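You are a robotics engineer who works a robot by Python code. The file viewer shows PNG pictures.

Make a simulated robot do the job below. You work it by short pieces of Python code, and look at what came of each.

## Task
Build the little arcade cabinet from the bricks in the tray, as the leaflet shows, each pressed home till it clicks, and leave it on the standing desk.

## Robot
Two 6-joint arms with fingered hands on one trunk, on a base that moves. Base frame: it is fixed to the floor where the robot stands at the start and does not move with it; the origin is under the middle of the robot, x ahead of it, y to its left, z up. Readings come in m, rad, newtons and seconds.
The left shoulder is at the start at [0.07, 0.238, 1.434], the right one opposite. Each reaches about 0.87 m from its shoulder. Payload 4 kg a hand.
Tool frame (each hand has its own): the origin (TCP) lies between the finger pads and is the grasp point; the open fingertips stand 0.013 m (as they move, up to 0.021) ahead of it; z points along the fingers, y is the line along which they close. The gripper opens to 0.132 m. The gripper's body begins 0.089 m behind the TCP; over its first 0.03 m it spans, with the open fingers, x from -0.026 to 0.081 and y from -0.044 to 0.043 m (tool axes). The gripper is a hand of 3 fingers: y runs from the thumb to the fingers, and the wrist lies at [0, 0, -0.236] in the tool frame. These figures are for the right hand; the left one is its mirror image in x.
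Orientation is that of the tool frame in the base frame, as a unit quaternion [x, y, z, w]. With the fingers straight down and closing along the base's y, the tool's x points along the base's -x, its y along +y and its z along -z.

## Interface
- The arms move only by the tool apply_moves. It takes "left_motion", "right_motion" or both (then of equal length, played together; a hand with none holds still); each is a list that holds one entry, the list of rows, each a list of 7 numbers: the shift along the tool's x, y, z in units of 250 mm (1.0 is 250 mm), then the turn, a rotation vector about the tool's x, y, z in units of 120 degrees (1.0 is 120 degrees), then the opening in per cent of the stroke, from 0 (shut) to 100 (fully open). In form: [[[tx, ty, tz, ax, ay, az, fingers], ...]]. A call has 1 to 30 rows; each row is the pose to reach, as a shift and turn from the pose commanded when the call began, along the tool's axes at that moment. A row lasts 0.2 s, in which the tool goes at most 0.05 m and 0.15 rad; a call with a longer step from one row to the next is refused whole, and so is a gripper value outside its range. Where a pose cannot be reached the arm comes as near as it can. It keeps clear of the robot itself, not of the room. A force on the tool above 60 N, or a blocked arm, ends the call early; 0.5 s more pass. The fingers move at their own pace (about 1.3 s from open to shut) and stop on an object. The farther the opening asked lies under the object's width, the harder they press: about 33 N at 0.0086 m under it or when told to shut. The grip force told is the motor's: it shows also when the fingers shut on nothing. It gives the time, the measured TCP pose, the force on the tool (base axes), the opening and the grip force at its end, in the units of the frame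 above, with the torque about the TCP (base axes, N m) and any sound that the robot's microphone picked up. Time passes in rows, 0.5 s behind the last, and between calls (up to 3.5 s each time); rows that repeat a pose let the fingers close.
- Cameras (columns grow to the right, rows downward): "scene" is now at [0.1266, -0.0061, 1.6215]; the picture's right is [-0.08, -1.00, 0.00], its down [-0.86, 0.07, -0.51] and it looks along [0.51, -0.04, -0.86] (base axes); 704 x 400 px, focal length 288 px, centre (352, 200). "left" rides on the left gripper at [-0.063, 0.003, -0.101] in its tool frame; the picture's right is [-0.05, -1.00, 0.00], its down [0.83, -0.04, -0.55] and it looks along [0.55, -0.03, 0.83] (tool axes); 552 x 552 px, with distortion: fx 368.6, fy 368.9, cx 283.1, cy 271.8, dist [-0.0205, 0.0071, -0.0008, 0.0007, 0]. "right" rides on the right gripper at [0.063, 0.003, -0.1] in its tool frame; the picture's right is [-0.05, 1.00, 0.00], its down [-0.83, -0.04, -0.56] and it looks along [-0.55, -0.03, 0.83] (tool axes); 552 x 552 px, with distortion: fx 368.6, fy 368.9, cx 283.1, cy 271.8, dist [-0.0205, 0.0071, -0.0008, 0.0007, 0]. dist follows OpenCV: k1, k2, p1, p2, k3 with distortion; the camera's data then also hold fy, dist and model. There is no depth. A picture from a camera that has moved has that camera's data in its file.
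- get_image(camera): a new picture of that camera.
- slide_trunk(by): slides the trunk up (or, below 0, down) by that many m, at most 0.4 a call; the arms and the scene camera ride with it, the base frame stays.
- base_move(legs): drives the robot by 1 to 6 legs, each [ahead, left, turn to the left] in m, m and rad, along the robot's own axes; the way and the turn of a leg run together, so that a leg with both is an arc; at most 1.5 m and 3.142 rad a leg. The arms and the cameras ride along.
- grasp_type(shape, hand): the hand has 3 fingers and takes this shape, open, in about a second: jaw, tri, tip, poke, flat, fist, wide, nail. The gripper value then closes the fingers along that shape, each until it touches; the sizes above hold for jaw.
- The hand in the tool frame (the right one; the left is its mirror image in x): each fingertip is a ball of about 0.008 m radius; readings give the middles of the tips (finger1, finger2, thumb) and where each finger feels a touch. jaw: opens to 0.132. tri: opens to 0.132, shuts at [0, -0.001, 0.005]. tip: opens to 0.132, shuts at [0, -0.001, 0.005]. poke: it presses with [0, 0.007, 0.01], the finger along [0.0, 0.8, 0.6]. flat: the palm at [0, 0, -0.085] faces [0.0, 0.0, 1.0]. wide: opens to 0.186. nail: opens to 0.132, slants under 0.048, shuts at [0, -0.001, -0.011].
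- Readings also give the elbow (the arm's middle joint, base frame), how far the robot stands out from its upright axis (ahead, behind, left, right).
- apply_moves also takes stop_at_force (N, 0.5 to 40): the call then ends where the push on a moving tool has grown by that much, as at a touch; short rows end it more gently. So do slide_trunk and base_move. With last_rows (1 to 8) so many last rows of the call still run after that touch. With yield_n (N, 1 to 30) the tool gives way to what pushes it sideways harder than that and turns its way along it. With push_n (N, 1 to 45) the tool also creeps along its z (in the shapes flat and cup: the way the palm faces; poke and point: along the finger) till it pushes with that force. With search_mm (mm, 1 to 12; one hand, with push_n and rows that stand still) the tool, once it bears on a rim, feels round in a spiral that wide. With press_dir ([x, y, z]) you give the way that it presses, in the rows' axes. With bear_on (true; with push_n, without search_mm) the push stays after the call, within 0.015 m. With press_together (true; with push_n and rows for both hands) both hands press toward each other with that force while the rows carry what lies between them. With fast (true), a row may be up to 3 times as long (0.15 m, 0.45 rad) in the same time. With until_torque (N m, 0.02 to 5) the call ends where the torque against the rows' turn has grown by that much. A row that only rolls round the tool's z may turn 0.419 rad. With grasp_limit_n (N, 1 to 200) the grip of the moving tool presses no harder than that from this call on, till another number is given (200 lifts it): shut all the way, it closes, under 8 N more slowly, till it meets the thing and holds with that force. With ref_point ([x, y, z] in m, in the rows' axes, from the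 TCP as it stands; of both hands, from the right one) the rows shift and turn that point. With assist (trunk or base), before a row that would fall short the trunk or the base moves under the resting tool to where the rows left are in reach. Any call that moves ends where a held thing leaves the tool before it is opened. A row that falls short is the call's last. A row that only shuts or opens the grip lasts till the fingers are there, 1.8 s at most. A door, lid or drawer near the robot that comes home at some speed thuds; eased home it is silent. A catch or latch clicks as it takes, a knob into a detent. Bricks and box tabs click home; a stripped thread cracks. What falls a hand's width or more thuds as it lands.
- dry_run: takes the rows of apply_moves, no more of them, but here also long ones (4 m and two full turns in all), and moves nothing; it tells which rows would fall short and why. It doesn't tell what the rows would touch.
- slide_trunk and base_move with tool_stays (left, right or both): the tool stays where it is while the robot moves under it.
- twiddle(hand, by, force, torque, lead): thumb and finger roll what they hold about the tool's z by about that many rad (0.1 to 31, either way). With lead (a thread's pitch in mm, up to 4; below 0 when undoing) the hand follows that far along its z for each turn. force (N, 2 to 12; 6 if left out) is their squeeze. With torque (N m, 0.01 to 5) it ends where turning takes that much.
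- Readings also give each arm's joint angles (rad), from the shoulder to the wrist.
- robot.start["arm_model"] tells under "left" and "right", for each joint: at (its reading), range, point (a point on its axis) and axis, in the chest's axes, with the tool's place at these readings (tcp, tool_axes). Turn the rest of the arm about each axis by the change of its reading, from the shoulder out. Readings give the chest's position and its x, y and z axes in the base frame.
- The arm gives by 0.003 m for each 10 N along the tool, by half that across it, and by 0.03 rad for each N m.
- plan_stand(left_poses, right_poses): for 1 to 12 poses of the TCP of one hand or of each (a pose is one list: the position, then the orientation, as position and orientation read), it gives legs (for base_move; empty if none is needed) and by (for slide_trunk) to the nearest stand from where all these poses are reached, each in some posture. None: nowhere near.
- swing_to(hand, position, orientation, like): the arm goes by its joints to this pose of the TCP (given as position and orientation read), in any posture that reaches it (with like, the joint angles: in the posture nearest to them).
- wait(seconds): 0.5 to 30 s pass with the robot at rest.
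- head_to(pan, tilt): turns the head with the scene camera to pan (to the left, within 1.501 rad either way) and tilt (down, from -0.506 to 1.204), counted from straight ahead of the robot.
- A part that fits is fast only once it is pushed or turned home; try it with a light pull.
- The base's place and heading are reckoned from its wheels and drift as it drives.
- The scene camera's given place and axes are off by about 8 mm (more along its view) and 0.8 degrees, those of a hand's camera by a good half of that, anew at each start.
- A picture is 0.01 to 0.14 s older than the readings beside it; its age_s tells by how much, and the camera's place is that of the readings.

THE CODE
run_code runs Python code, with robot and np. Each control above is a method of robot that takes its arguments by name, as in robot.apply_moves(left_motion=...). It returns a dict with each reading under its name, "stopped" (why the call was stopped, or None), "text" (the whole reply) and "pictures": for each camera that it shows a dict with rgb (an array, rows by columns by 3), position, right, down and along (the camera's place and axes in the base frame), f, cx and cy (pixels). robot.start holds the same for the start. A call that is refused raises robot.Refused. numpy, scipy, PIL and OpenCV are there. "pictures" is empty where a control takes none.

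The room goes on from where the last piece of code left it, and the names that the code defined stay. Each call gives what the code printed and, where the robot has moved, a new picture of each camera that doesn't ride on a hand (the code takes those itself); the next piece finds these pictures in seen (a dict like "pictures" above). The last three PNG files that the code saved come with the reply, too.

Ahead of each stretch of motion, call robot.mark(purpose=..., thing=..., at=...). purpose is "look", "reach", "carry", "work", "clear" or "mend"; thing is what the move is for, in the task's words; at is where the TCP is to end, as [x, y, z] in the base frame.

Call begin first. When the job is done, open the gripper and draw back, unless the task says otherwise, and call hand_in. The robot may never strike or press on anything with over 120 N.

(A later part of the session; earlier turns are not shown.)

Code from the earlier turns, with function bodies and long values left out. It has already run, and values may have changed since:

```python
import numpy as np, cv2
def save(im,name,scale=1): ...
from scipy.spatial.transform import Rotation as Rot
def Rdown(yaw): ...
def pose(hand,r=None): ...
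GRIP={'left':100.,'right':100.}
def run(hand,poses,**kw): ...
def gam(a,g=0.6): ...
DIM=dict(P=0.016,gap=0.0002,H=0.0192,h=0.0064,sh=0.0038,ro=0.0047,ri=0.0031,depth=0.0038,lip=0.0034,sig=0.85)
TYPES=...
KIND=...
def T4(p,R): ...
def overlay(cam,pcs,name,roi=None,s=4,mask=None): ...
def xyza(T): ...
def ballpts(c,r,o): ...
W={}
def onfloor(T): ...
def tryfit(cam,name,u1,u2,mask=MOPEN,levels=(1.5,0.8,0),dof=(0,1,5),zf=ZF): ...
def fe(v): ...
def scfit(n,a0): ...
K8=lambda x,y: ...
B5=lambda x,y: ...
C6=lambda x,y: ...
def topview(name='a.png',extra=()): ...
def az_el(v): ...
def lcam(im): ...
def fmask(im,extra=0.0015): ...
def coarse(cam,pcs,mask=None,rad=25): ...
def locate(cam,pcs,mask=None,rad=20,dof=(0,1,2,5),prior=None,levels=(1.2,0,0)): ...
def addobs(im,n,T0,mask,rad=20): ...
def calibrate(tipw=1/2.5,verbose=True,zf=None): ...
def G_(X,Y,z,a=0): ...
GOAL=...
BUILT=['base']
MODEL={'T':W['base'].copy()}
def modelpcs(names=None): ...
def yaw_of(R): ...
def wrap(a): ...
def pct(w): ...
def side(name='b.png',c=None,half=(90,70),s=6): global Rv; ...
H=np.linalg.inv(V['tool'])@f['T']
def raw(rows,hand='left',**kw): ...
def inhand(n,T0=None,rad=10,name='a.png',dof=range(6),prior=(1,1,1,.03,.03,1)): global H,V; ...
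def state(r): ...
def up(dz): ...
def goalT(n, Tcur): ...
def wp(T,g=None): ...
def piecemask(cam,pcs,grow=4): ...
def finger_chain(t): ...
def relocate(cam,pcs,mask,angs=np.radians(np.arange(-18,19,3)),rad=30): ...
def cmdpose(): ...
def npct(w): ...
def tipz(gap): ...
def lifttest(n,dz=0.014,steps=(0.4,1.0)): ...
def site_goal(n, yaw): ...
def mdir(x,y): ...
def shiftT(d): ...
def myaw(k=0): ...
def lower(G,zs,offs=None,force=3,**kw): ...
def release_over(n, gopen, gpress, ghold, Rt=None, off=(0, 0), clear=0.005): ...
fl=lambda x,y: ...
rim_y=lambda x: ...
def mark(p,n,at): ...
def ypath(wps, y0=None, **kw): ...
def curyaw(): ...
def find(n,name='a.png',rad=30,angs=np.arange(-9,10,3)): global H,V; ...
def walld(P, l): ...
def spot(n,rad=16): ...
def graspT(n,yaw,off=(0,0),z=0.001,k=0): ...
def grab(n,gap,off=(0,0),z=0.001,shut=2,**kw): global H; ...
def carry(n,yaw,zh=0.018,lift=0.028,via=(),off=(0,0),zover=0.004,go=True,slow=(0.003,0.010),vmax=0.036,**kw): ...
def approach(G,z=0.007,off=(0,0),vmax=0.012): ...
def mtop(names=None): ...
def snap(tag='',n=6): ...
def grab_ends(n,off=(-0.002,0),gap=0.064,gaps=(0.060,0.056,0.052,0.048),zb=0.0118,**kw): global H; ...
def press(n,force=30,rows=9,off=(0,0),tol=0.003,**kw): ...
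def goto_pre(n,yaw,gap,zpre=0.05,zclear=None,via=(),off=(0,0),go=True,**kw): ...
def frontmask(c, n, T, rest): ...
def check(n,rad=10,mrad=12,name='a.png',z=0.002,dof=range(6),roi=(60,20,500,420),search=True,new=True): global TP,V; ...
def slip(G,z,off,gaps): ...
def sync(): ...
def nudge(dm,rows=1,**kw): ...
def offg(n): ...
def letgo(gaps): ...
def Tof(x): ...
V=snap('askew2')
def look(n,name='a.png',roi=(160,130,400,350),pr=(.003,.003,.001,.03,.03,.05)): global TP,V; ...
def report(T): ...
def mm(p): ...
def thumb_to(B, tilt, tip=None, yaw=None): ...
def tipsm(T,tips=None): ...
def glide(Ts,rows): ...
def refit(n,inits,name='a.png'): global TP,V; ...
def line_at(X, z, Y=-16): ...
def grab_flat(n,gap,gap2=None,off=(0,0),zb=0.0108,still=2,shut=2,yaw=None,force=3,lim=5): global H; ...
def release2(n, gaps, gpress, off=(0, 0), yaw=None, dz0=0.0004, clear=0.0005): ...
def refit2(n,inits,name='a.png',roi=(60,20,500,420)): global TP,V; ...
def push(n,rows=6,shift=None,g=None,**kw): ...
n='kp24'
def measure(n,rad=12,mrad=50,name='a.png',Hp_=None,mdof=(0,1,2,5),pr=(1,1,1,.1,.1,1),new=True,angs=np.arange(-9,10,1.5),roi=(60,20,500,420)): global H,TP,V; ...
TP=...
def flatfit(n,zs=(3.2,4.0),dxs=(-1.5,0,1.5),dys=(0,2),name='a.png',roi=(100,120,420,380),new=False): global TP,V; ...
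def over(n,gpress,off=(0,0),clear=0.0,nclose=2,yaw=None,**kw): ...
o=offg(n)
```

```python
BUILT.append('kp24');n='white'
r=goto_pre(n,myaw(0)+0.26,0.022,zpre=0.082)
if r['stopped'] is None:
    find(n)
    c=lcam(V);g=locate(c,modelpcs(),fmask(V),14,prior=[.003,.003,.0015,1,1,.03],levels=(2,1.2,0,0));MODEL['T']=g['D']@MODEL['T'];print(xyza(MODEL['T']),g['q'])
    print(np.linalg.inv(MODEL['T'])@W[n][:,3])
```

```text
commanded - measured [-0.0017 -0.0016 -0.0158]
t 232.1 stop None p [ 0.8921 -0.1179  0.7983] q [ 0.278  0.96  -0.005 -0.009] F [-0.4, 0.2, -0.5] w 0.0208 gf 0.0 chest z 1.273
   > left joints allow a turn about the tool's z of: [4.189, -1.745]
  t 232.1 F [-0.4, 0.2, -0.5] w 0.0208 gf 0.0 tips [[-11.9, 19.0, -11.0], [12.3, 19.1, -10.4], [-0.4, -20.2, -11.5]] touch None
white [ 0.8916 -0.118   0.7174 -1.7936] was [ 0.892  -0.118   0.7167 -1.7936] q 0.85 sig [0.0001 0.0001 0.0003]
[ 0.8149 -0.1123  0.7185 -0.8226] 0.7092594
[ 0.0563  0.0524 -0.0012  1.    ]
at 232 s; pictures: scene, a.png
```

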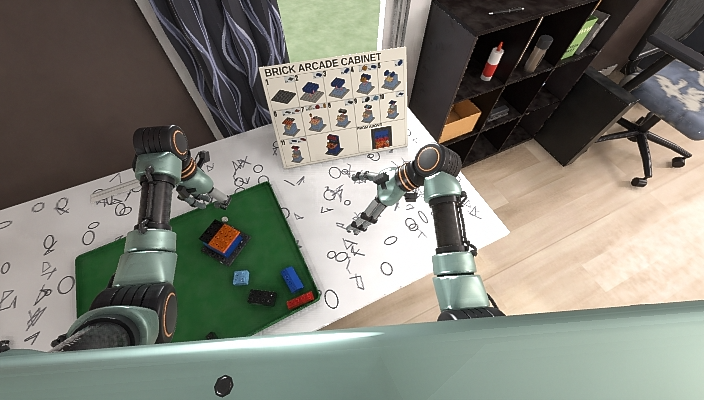

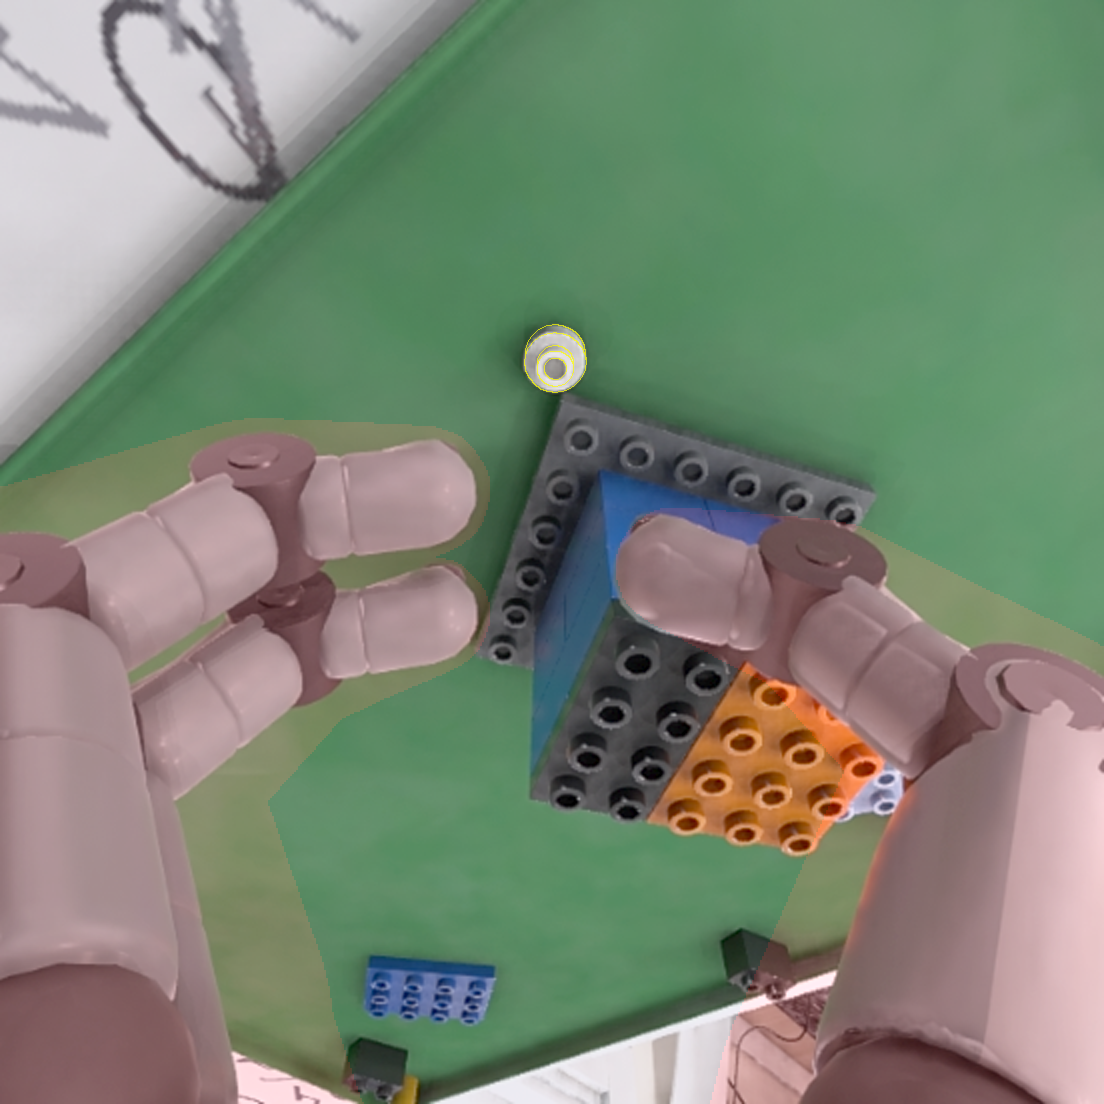

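```python
import inspect
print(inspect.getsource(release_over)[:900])
V=snap('white pre2');save(gam(V['rgb'],0.8),'a.png',2)
S=robot.get_image(camera='scene')['pictures']['scene'];save(S,'c.png',2)
side('b.png',half=(130,100),s=4)
print(DIM,TYPES,KIND)
for k in GOAL: print(k,np.round(xyza(GOAL[k])*[1000,1000,1000,1],2))
```

```text
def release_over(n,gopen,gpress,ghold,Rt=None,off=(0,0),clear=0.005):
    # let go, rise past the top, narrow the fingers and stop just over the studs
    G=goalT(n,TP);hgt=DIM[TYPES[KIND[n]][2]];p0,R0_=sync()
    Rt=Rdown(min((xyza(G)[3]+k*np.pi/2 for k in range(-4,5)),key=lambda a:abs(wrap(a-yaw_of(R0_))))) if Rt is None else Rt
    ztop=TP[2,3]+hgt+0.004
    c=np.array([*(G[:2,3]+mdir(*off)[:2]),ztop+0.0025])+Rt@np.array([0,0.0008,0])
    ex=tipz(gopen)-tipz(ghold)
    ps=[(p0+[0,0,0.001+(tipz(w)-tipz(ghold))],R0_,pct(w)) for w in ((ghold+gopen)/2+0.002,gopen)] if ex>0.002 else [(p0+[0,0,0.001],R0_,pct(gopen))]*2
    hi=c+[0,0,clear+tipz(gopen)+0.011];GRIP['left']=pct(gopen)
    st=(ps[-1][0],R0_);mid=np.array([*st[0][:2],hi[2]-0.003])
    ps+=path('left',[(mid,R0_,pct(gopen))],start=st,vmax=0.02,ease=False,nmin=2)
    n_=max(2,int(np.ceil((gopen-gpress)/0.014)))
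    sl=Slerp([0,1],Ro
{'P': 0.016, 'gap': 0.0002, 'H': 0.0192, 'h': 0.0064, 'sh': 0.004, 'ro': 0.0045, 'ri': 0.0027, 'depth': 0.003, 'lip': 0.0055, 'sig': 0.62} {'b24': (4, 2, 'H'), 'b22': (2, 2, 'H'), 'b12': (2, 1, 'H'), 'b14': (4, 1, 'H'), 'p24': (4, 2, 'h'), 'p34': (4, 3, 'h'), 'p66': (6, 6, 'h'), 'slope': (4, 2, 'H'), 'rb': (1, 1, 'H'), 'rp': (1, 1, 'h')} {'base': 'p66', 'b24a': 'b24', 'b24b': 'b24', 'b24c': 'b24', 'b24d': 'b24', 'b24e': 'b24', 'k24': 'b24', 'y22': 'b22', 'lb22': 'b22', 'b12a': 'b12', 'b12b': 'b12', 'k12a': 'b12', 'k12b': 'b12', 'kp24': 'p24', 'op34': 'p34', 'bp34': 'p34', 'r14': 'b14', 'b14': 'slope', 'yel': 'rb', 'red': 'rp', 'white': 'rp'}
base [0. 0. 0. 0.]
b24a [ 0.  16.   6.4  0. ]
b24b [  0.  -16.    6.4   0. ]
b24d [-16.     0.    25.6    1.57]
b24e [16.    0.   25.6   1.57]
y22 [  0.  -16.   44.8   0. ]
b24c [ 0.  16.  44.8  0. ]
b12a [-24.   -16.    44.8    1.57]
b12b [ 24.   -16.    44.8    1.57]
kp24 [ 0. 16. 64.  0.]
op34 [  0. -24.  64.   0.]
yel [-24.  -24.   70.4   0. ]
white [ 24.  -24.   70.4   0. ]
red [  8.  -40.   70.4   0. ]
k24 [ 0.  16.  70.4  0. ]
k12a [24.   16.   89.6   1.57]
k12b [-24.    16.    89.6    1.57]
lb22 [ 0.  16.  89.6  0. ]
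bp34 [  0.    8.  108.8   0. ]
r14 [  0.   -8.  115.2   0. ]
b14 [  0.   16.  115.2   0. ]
at 232 s; pictures: a.png, c.png, b.png
```

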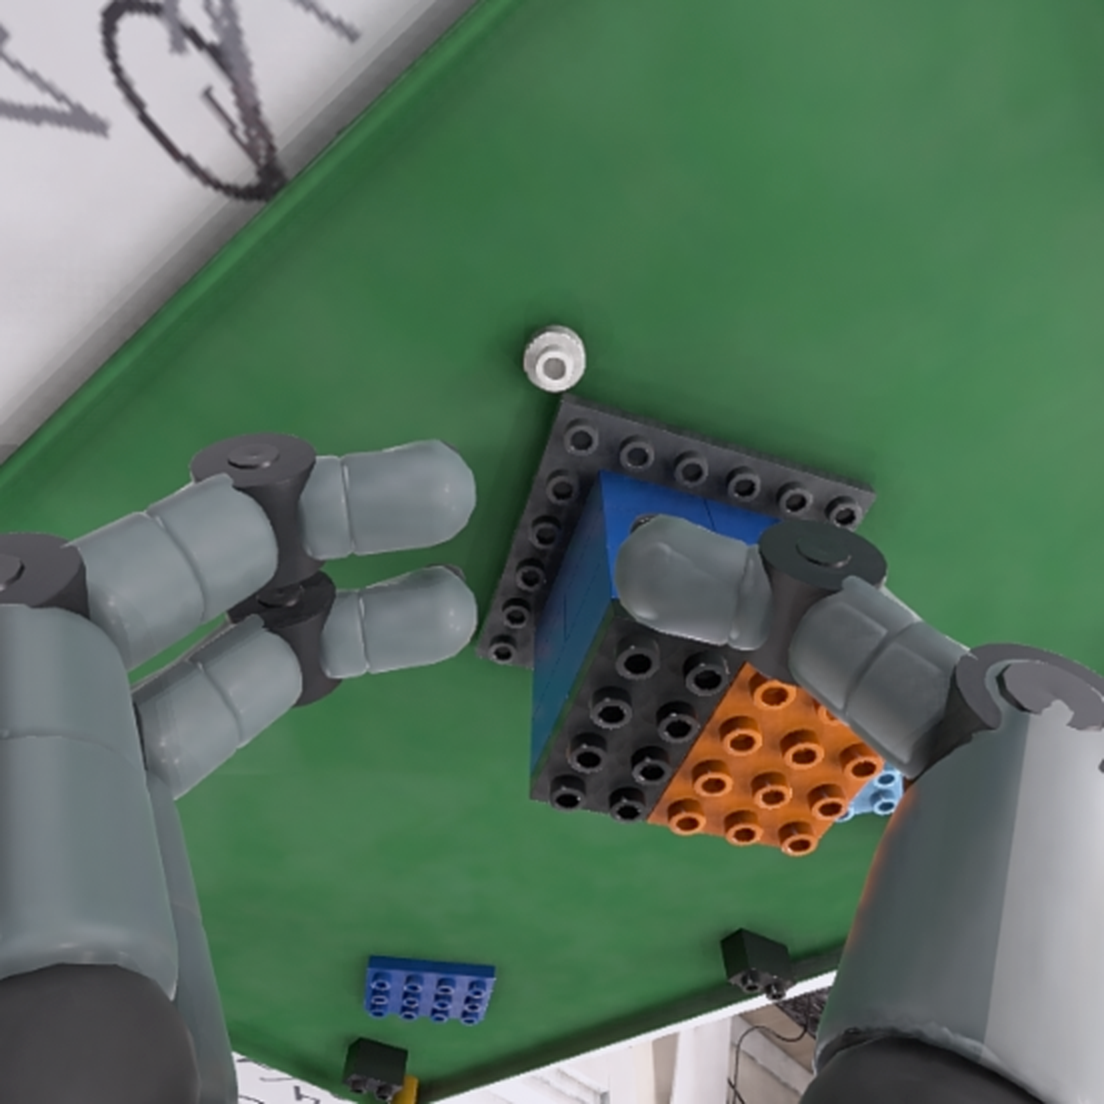

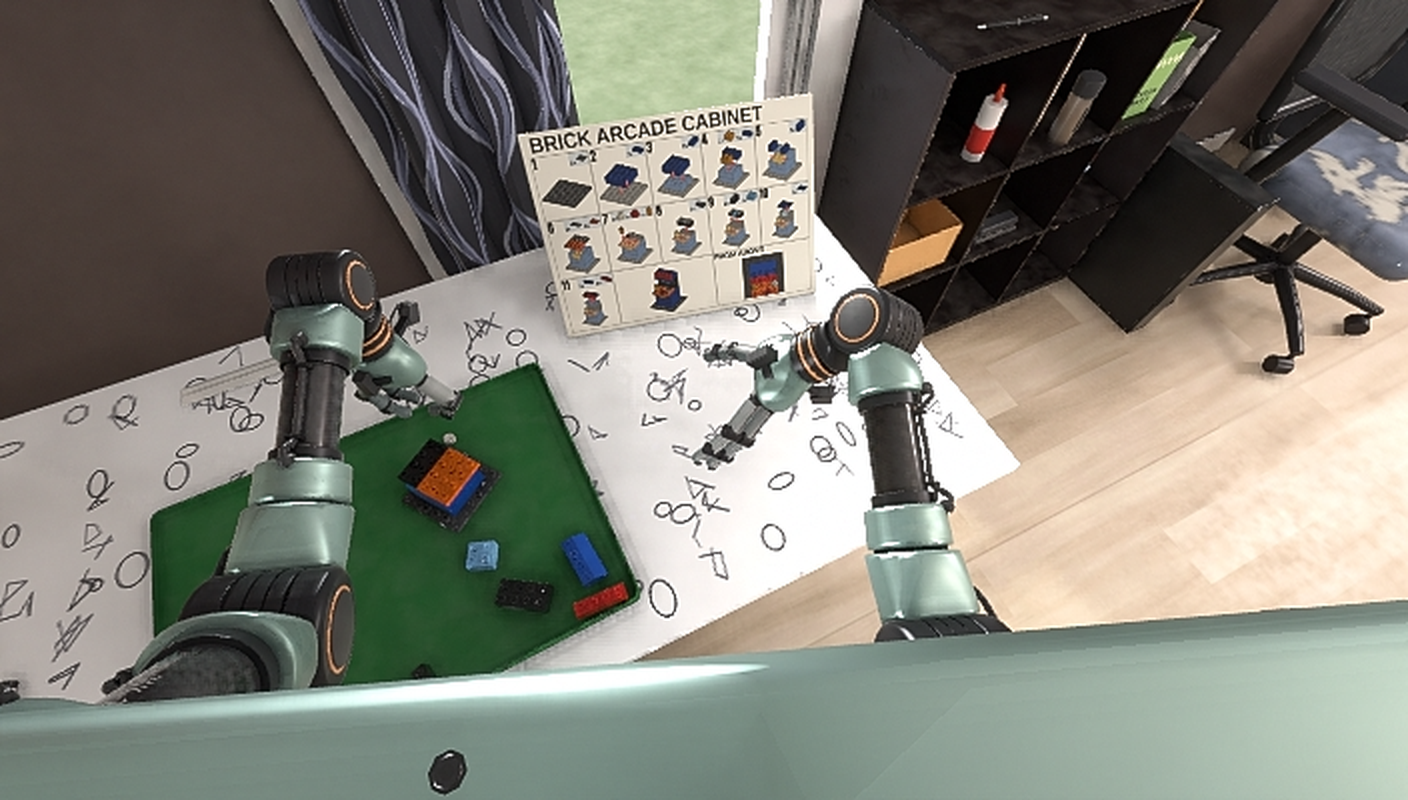

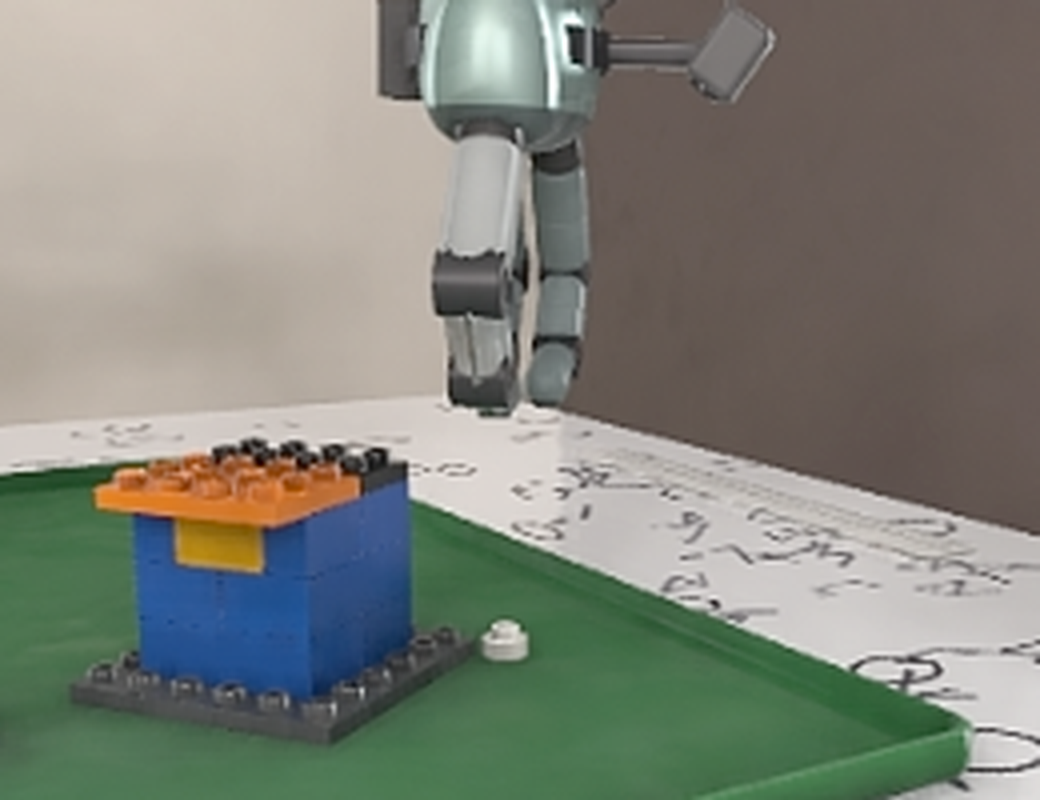

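```python
n='white'
r=grab_flat(n,0.022,off=(0,-0.0018),lim=4)
T=inhand(n,dof=(0,1,2,3,4));side('b.png',half=(60,45),s=8)
```

```text
t 233.6 stop None p [ 0.8915 -0.1195  0.714 ] q [ 0.277  0.961  0.002 -0.003] F [0.1, 0.7, 1.4] w 0.0209 gf 0.0 chest z 1.273
   > left joints allow a turn about the tool's z of: [4.189, -1.745]
  t 233.6 F [0.1, 0.7, 1.4] w 0.0209 gf 0.0 tips [[-11.9, 19.0, -11.0], [12.3, 19.1, -10.4], [-0.4, -20.2, -11.5]] touch None
t 235.3 stop None p [ 0.892  -0.1195  0.7119] q [ 0.276  0.961  0.002 -0.001] F [0.0, 0.2, 2.5] w 0.0075 gf 3.7 chest z 1.273
   > left_mean force: [0.32, 0.25, 2.0]
   > left_touch: [[-0.0077, 0.0061, -0.0057], [0.0086, 0.0083, -0.0058], [0.0002, -0.0074, -0.0095]]
   > right_mean force: [0.19, -0.09, -0.06]
   > left joints allow a turn about the tool's z of: [4.189, -1.745]
   tips [[-0.012, 0.0094, -0.0115], [0.0119, 0.011, -0.0106], [0.0002, -0.0133, -0.0134]]
  t 235.3 F [0.0, 0.2, 2.5] w 0.0075 gf 3.7 tips [[-12.0, 9.4, -11.5], [11.9, 11.0, -10.6], [0.2, -13.3, -13.4]] touch [[-0.0077, 0.0061, -0.0057], [0.0086, 0.0083, -0.0058], [0.0002, -0.0074, -0.0095]]
in tool [ 0.0004  0.0018 -0.004 ] tilt [-0.0143  0.0056] yaw -1.2333 world [ 0.8918 -0.1173  0.7165 -1.7937] q 0.69
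at 235 s; pictures: scene, a.png, b.png
```

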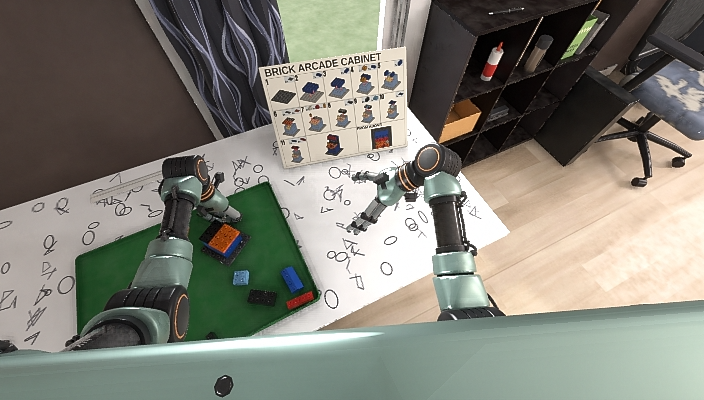

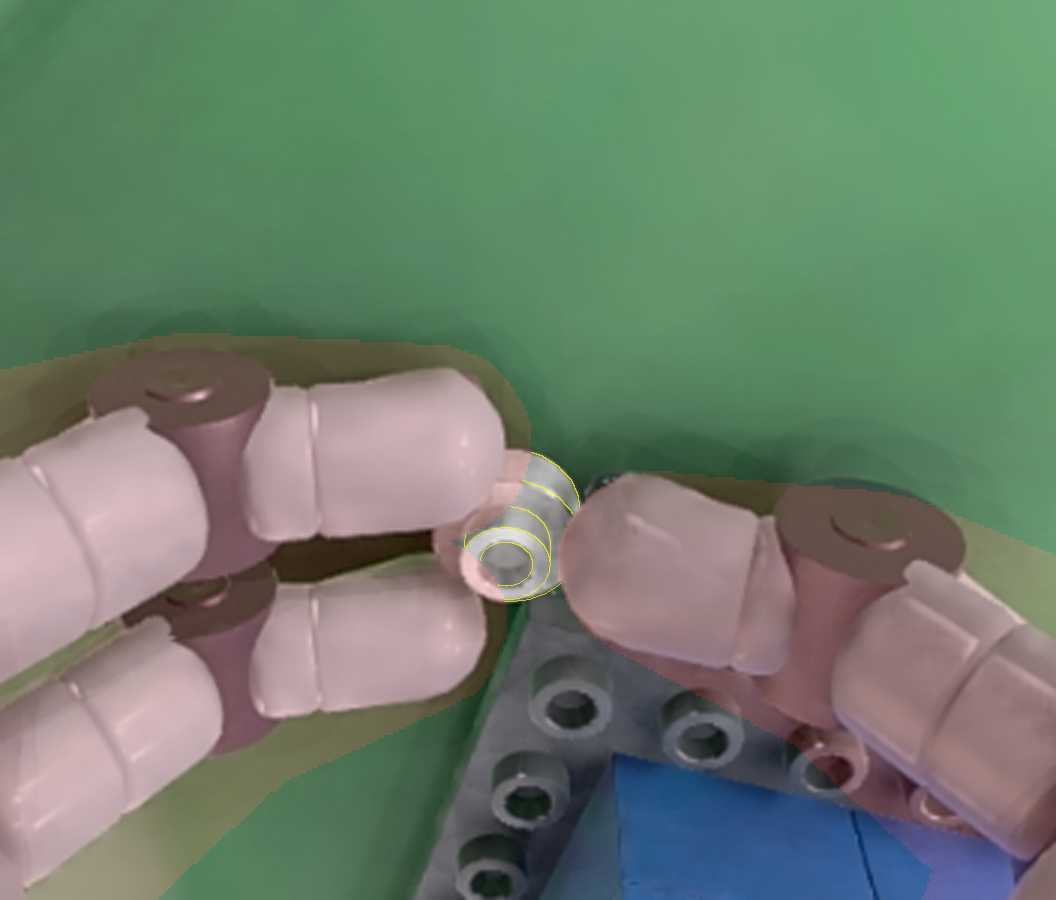

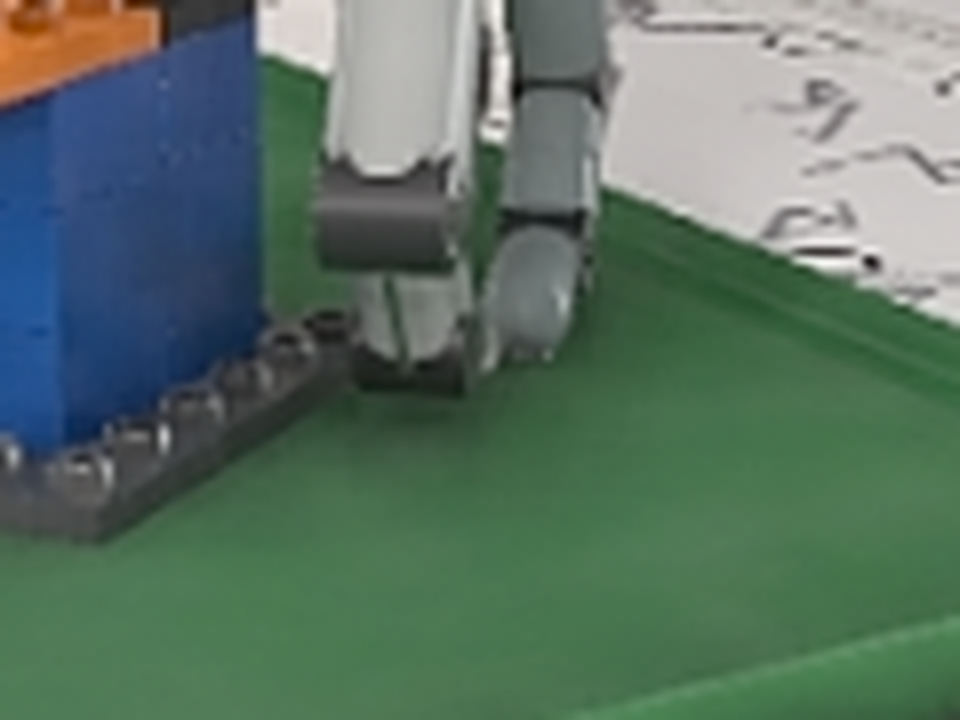

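```python
r=carry(n,myaw(0),zh=0.012,lift=0.078,slow=(0.003,0.010,0.02),vmax=0.028)
G=measure(n,rad=8,mrad=30);side('b.png',half=(60,45),s=8)
```

```text
t 237.8 stop None p [ 0.8125 -0.1485  0.7963] q [0.398 0.918 0.002 0.008] F [-0.5, -0.5, 0.2] w 0.0063 gf 3.5 chest z 1.2742
   > left_touch: [[-0.0061, 0.0053, -0.0061], [0.0065, 0.0058, -0.0042], [0.0002, -0.006, -0.0088]]
   > left joints allow a turn about the tool's z of: [4.014, -1.92]
  t 237.8 F [-0.5, -0.5, 0.2] w 0.0063 gf 3.5 tips [[-12.0, 9.4, -11.5], [11.9, 11.0, -10.6], [0.2, -13.3, -13.4]] touch [[-0.0061, 0.0053, -0.0061], [0.0065, 0.0058, -0.0042], [0.0002, -0.006, -0.0088]]
held: in tool [ 0.0004  0.0017 -0.0032] tilt [0.0084 0.0445] q 0.7 []
model [ 0.8141 -0.1124  0.7165 -0.824 ] moved [-0.0008 -0.     -0.002  -0.0014] q 0.61
piece vs goal (model axes) mm [ 0.36  0.06 12.29] rot [-0.0354 -0.021   0.0002]
at 238 s; pictures: scene, a.png, b.png
```

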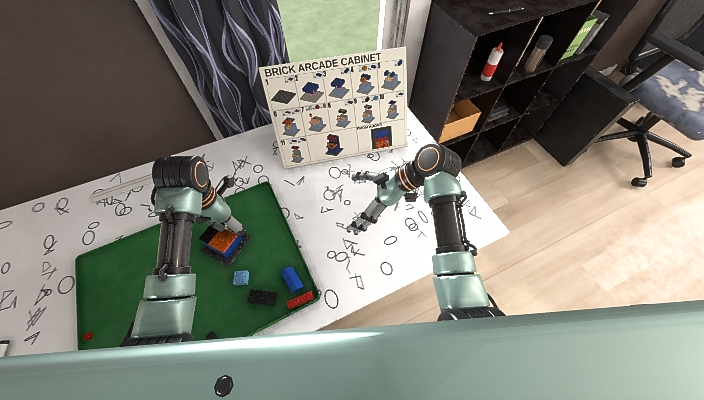

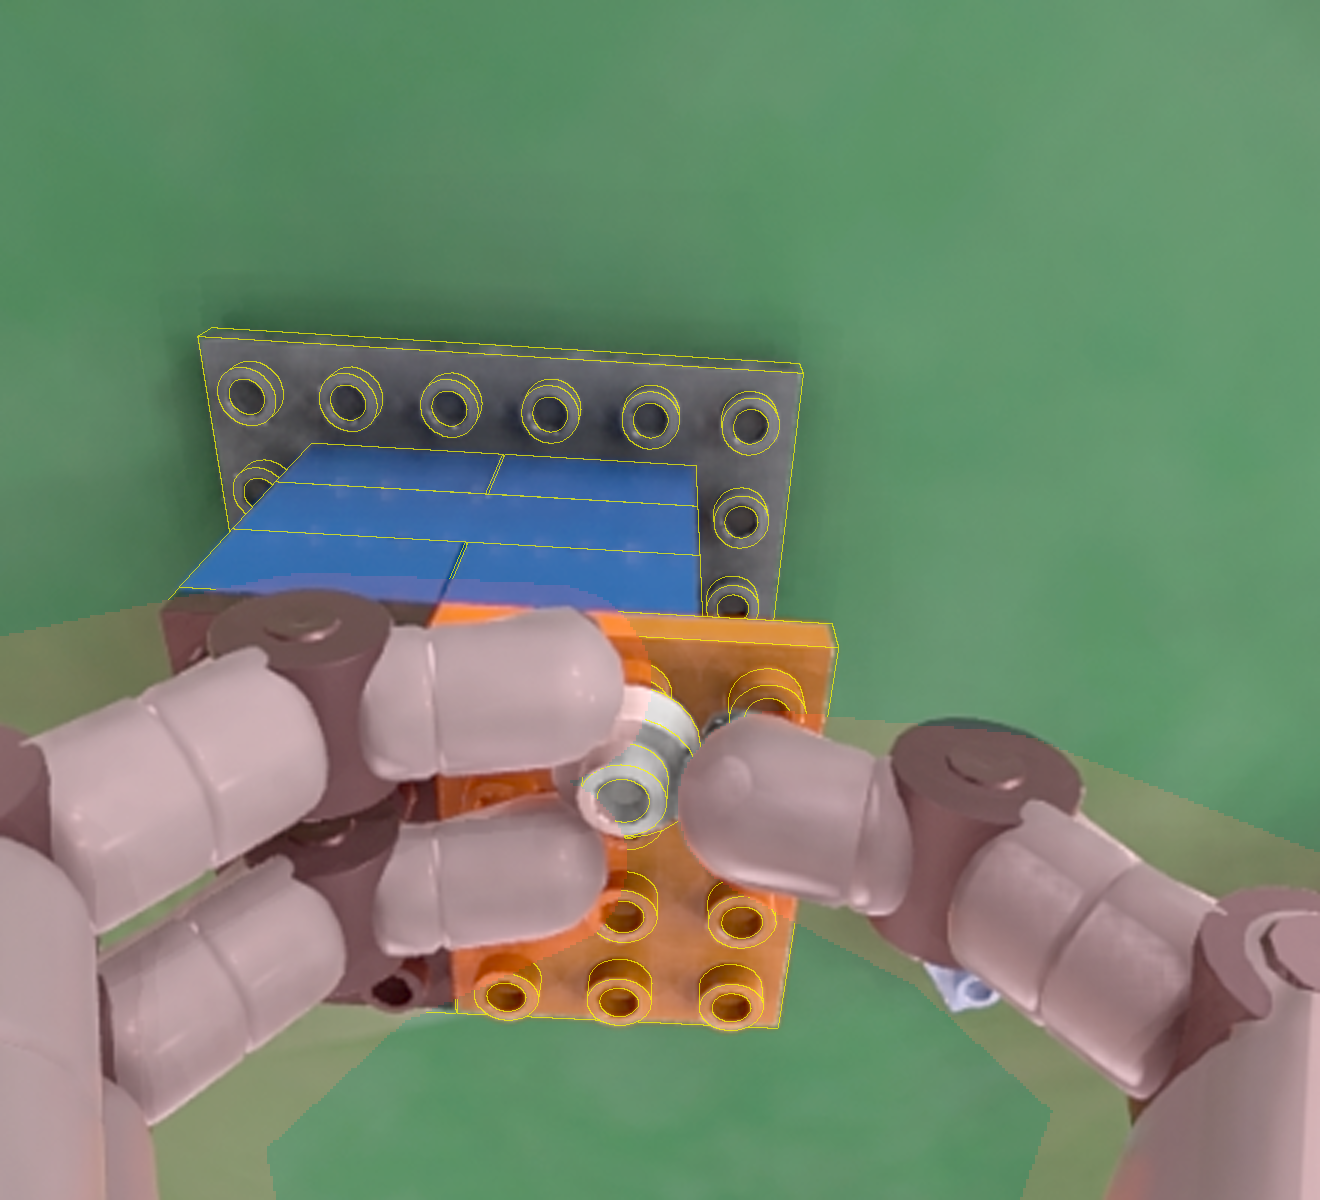

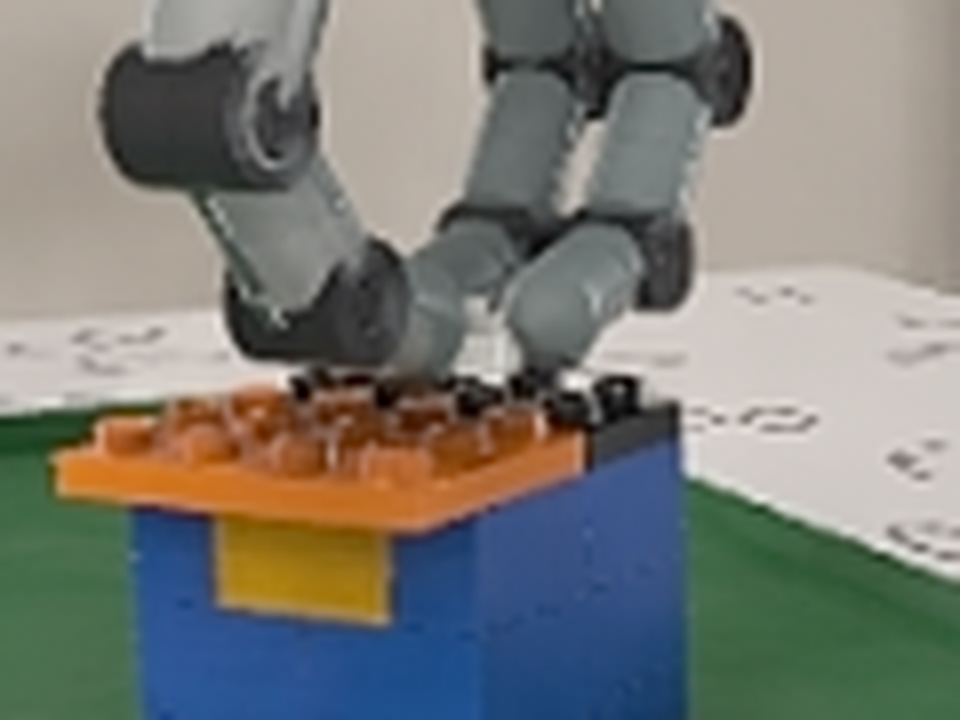

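```python
def flatten(H,f=0.5):
    z=H[:3,2];ax=np.cross(z,[0,0,-1.]);c=H[:3,3]+H[:3,2]*0.004
    Rn=Rot.from_rotvec(ax*f).as_matrix()@H[:3,:3];return T4(c-Rn[:,2]*0.004,Rn)
H=flatten(H,0.6);G=site_goal(n,myaw(0))
mark('carry',n,(G@np.linalg.inv(H))[:3,3])
r=lower(G,[0.008,0.0055,0.004,0.003,0.0022],force=2)
TP=T4(*pose('left'))@H;look(n,roi=(200,190,350,340));side('b.png',half=(60,45),s=8)
```

```text
t 239.3 stop stopped in row 5 (left hand): the force on the tool changed by as much as was asked; the commanded pose now lies on the row's line, as far along as the tool got p [ 0.8121 -0.1473  0.7867] q [0.399 0.917 0.007 0.002] F [0.1, 0.9, 0.2] w 0.0064 gf 4.2 chest z 1.2742
   > left_touch: [[-0.0074, 0.0041, -0.0062], [0.0065, 0.005, -0.0051], [-0.0001, -0.0073, -0.0093]]
   > left joints allow a turn about the tool's z of: [4.014, -1.92]
   > stopped in row 5 (left hand): the force on the tool changed by as much as was asked; the commanded pose now lies on the row's line, as far along as the tool got
  t 239.3 F [0.1, 0.9, 0.2] w 0.0064 gf 4.2 tips [[-11.6, 9.0, -11.4], [11.7, 10.2, -10.6], [0.1, -14.3, -12.0]] touch [[-0.0074, 0.0041, -0.0062], [0.0065, 0.005, -0.0051], [-0.0001, -0.0073, -0.0093]]
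model [ 0.8142 -0.1138  0.7167 -0.8221] 0.65
off [-0.3253 -0.1824  3.0559] [ 0.028   0.0064 -0.    ] 0.73
tips [[35.8, -16.7, 11.7], [12.5, -15.5, 10.9], [24.1, -40.1, 12.1]]
at 239 s; pictures: scene, a.png, b.png
```

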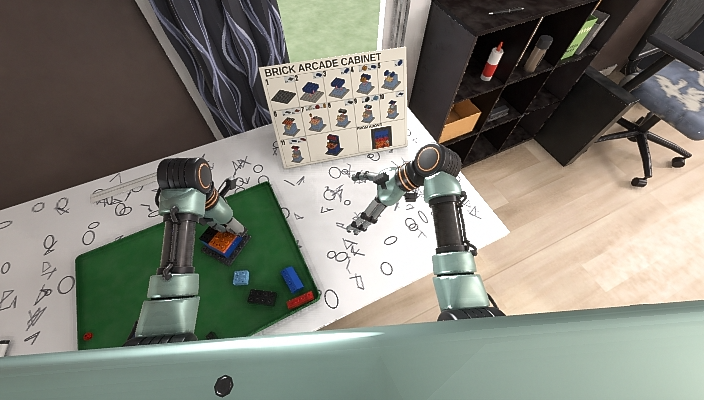

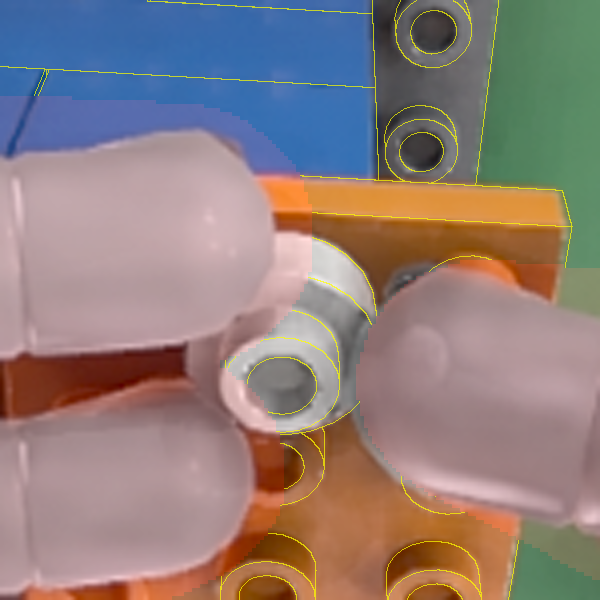

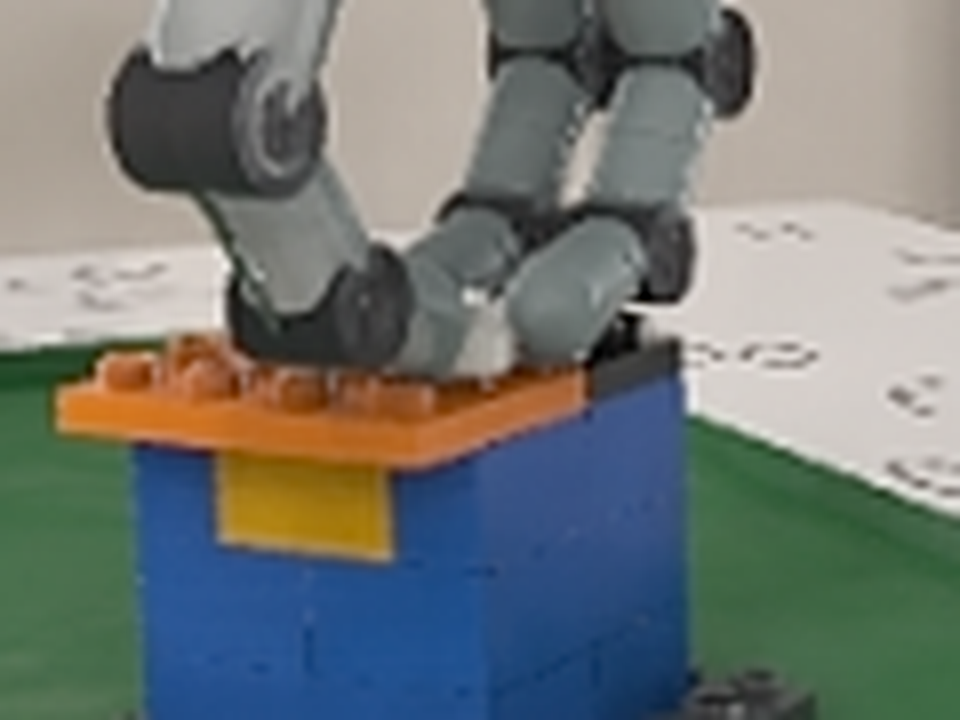

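```python
p0,R0_=pose('left')
mark('work',n,p0+[0,0,0.008])
ps=[(p0+[0,0,0.0004],R0_,pct(0.0105)),(p0+[0,0,0.0008],R0_,pct(0.0140)),(p0+[0,0,0.004],R0_,pct(0.0140)),(p0+[0,0,0.009],R0_,pct(0.0140)),(p0+[0,0,0.013],R0_,pct(0.0140))]
r=run('left',ps);state(r)
look(n,roi=(200,150,380,330));side('b.png',half=(60,45),s=8)
```

```text
t 241.2 stop None p [ 0.8117 -0.1492  0.7992] q [0.399 0.917 0.006 0.002] F [-0.1, -0.6, 0.5] w 0.014 gf 0.1 chest z 1.2742
   > left joints allow a turn about the tool's z of: [4.014, -1.92]
  t 241.2 F [-0.1, -0.6, 0.5] w 0.014 gf 0.1 tips [[-12.5, 14.5, -10.9], [11.6, 14.6, -10.8], [-0.1, -16.4, -11.6]] touch None
model [ 0.8143 -0.1128  0.718  -0.8164] 0.63
off [-0.5859  0.2572  2.4363] [ 0.0691 -0.0265 -0.0014] 0.78
tips [[36.5, -12.1, 23.3], [12.4, -11.9, 23.3], [24.0, -42.9, 23.7]]
at 241 s; pictures: scene, a.png, b.png
```

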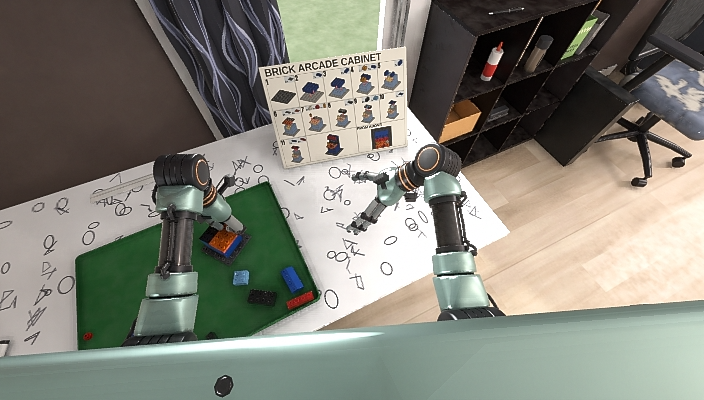

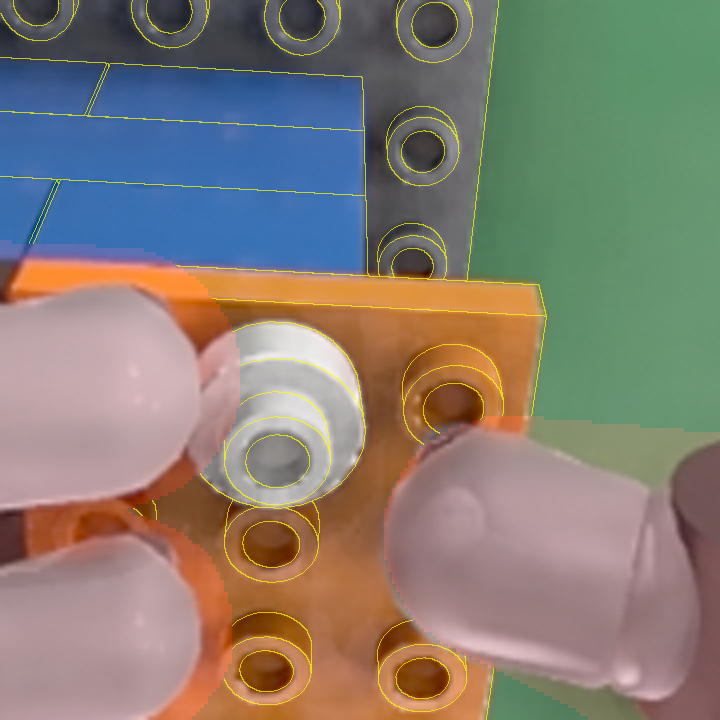

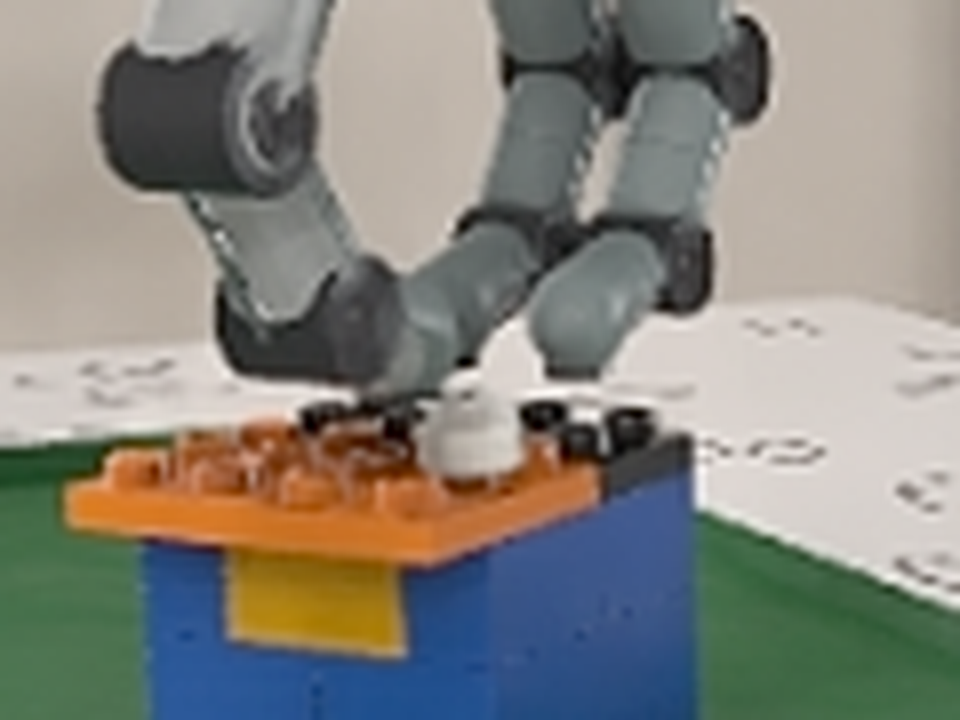

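```python
def thumb_over(n,dy=-0.002,ty=-0.0093,z=None):
    # shut the fingers and bring the thumb's tip over the stud of a round piece
    G=goalT(n,TP);p0,R0_=pose('left');Rt=Rdown(yaw_of(R0_))
    c=np.array([*G[:2,3],p0[2] if z is None else z])+Rt@np.array([0,dy-ty,0])
    g=GRIP['left'];ps=[(p0+(c-p0)*0.55,Rt,g*0.4),(c,Rt,0),(c,Rt,0)]
    mark('work',n,c-[0,0,0.005]);r=run('left',ps);state(r);return r
r=thumb_over(n)
Gm=GOAL[n];V=snap();print(tipsm(V['tool']))
```

```text
t 242.3 stop None p [ 0.8186 -0.1429  0.7999] q [0.398 0.917 0.001 0.   ] F [0.3, -0.6, 0.1] w 0.0001 gf 3.2 chest z 1.2742
   > left joints allow a turn about the tool's z of: [4.014, -1.92]
  t 242.3 F [0.3, -0.6, 0.1] w 0.0001 gf 3.2 tips [[-12.1, 5.5, -9.5], [12.9, 5.6, -10.1], [0.4, -7.9, -11.7]] touch None
[[35.9, -12.5, 21.4], [11.0, -12.2, 22.0], [23.4, -25.8, 23.6]]
at 242 s; pictures: scene
```

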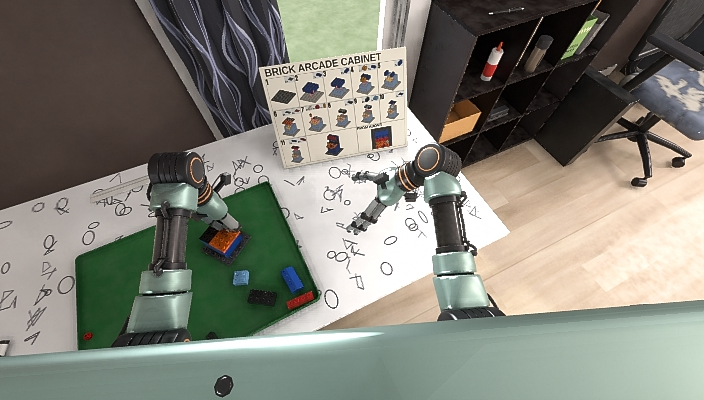

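```python
r=push(8,rows=5);print('click' in r['text'])
V=snap();print(tipsm(V['tool']));side('b.png',half=(60,45),s=8)
```

```text
t 243.4 stop None p [ 0.8208 -0.1419  0.7908] q [0.398 0.917 0.001 0.001] F [-0.2, -0.5, 5.4] w 0.0001 gf 4.2 chest z 1.2742
   > left_mean force: [0.2, 0.17, 2.22]
   > left_touch: [-, -, [0.0001, -0.0037, -0.0066]]
   > right_mean force: [0.34, -0.16, 0.28]
   > left joints allow a turn about the tool's z of: [4.014, -1.92]
   tips [[-0.0112, 0.0032, -0.0108], [0.0115, 0.0024, -0.0106], [0.0001, -0.0062, -0.0146]]
  t 243.4 F [-0.2, -0.5, 5.4] w 0.0001 gf 4.2 tips [[-11.2, 3.2, -10.8], [11.5, 2.4, -10.6], [0.1, -6.2, -14.6]] touch [None, None, [0.0001, -0.0037, -0.0066]]
False
[[34.8, -13.5, 15.6], [12.1, -14.2, 15.4], [23.5, -22.8, 19.4]]
at 243 s; pictures: scene, b.png
```

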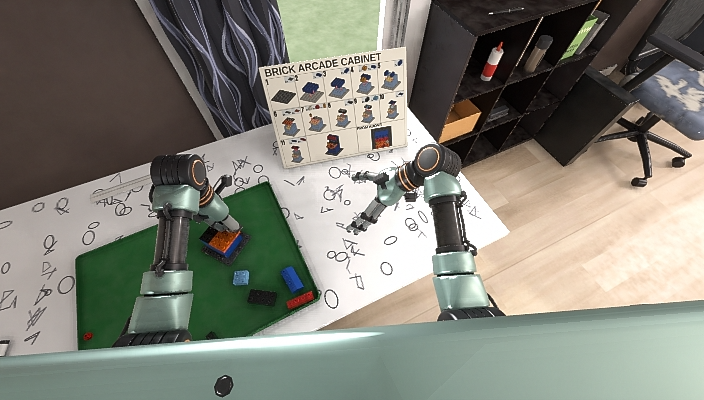

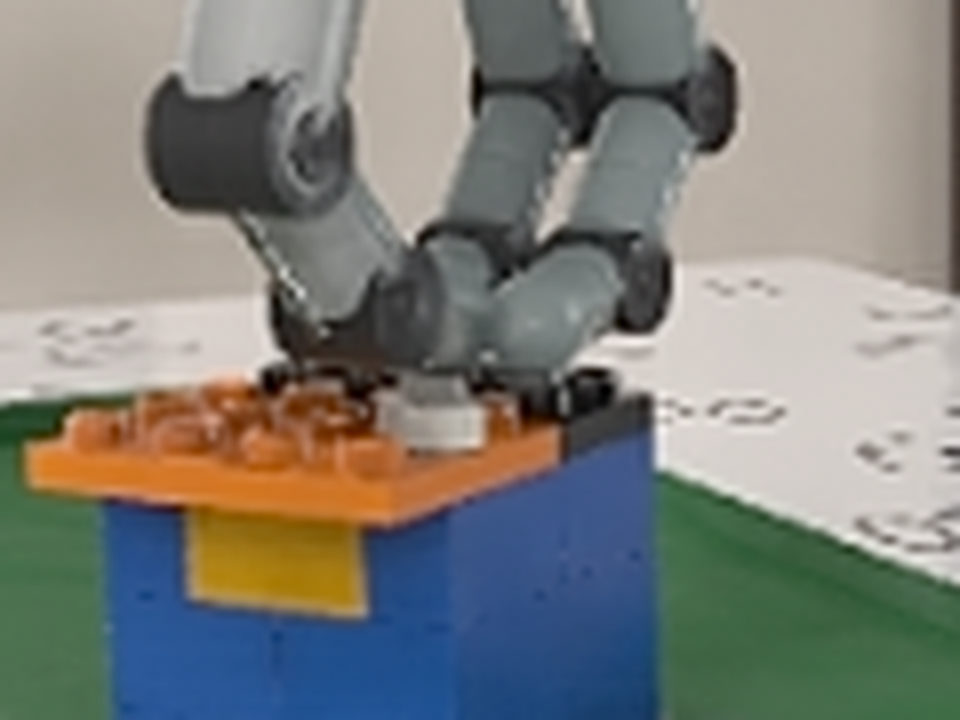

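```python
r=push(11,rows=4,shift=mdir(0,-0.0012));print('click' in r['text'])
V=snap();print(tipsm(V['tool']));side('b.png',half=(60,45),s=8)
```

```text
t 244.4 stop None p [ 0.818  -0.1428  0.7894] q [0.398 0.917 0.002 0.002] F [-1.8, 2.2, 10.1] w 0.0001 gf 3.8 chest z 1.2747
   > left_mean force: [-0.45, 1.55, 9.08]
   > left_touch: [-, -, [-0.0003, -0.0029, -0.0075]]
   > right_mean force: [0.04, -0.17, -0.06]
   > left joints allow a turn about the tool's z of: [4.014, -1.92]
   > heard: click
   tips [[-0.0112, 0.0032, -0.0108], [0.0115, 0.0024, -0.0106], [0.0001, -0.005, -0.0141]]
  t 244.4 F [-1.8, 2.2, 10.1] w 0.0001 gf 3.8 tips [[-11.2, 3.2, -10.8], [11.5, 2.4, -10.6], [0.1, -5.0, -14.1]] touch [None, None, [-0.0003, -0.0029, -0.0075]]
True
[[35.0, -14.7, 14.4], [12.3, -15.3, 14.1], [23.7, -22.8, 17.6]]
at 244 s; pictures: scene, b.png
```

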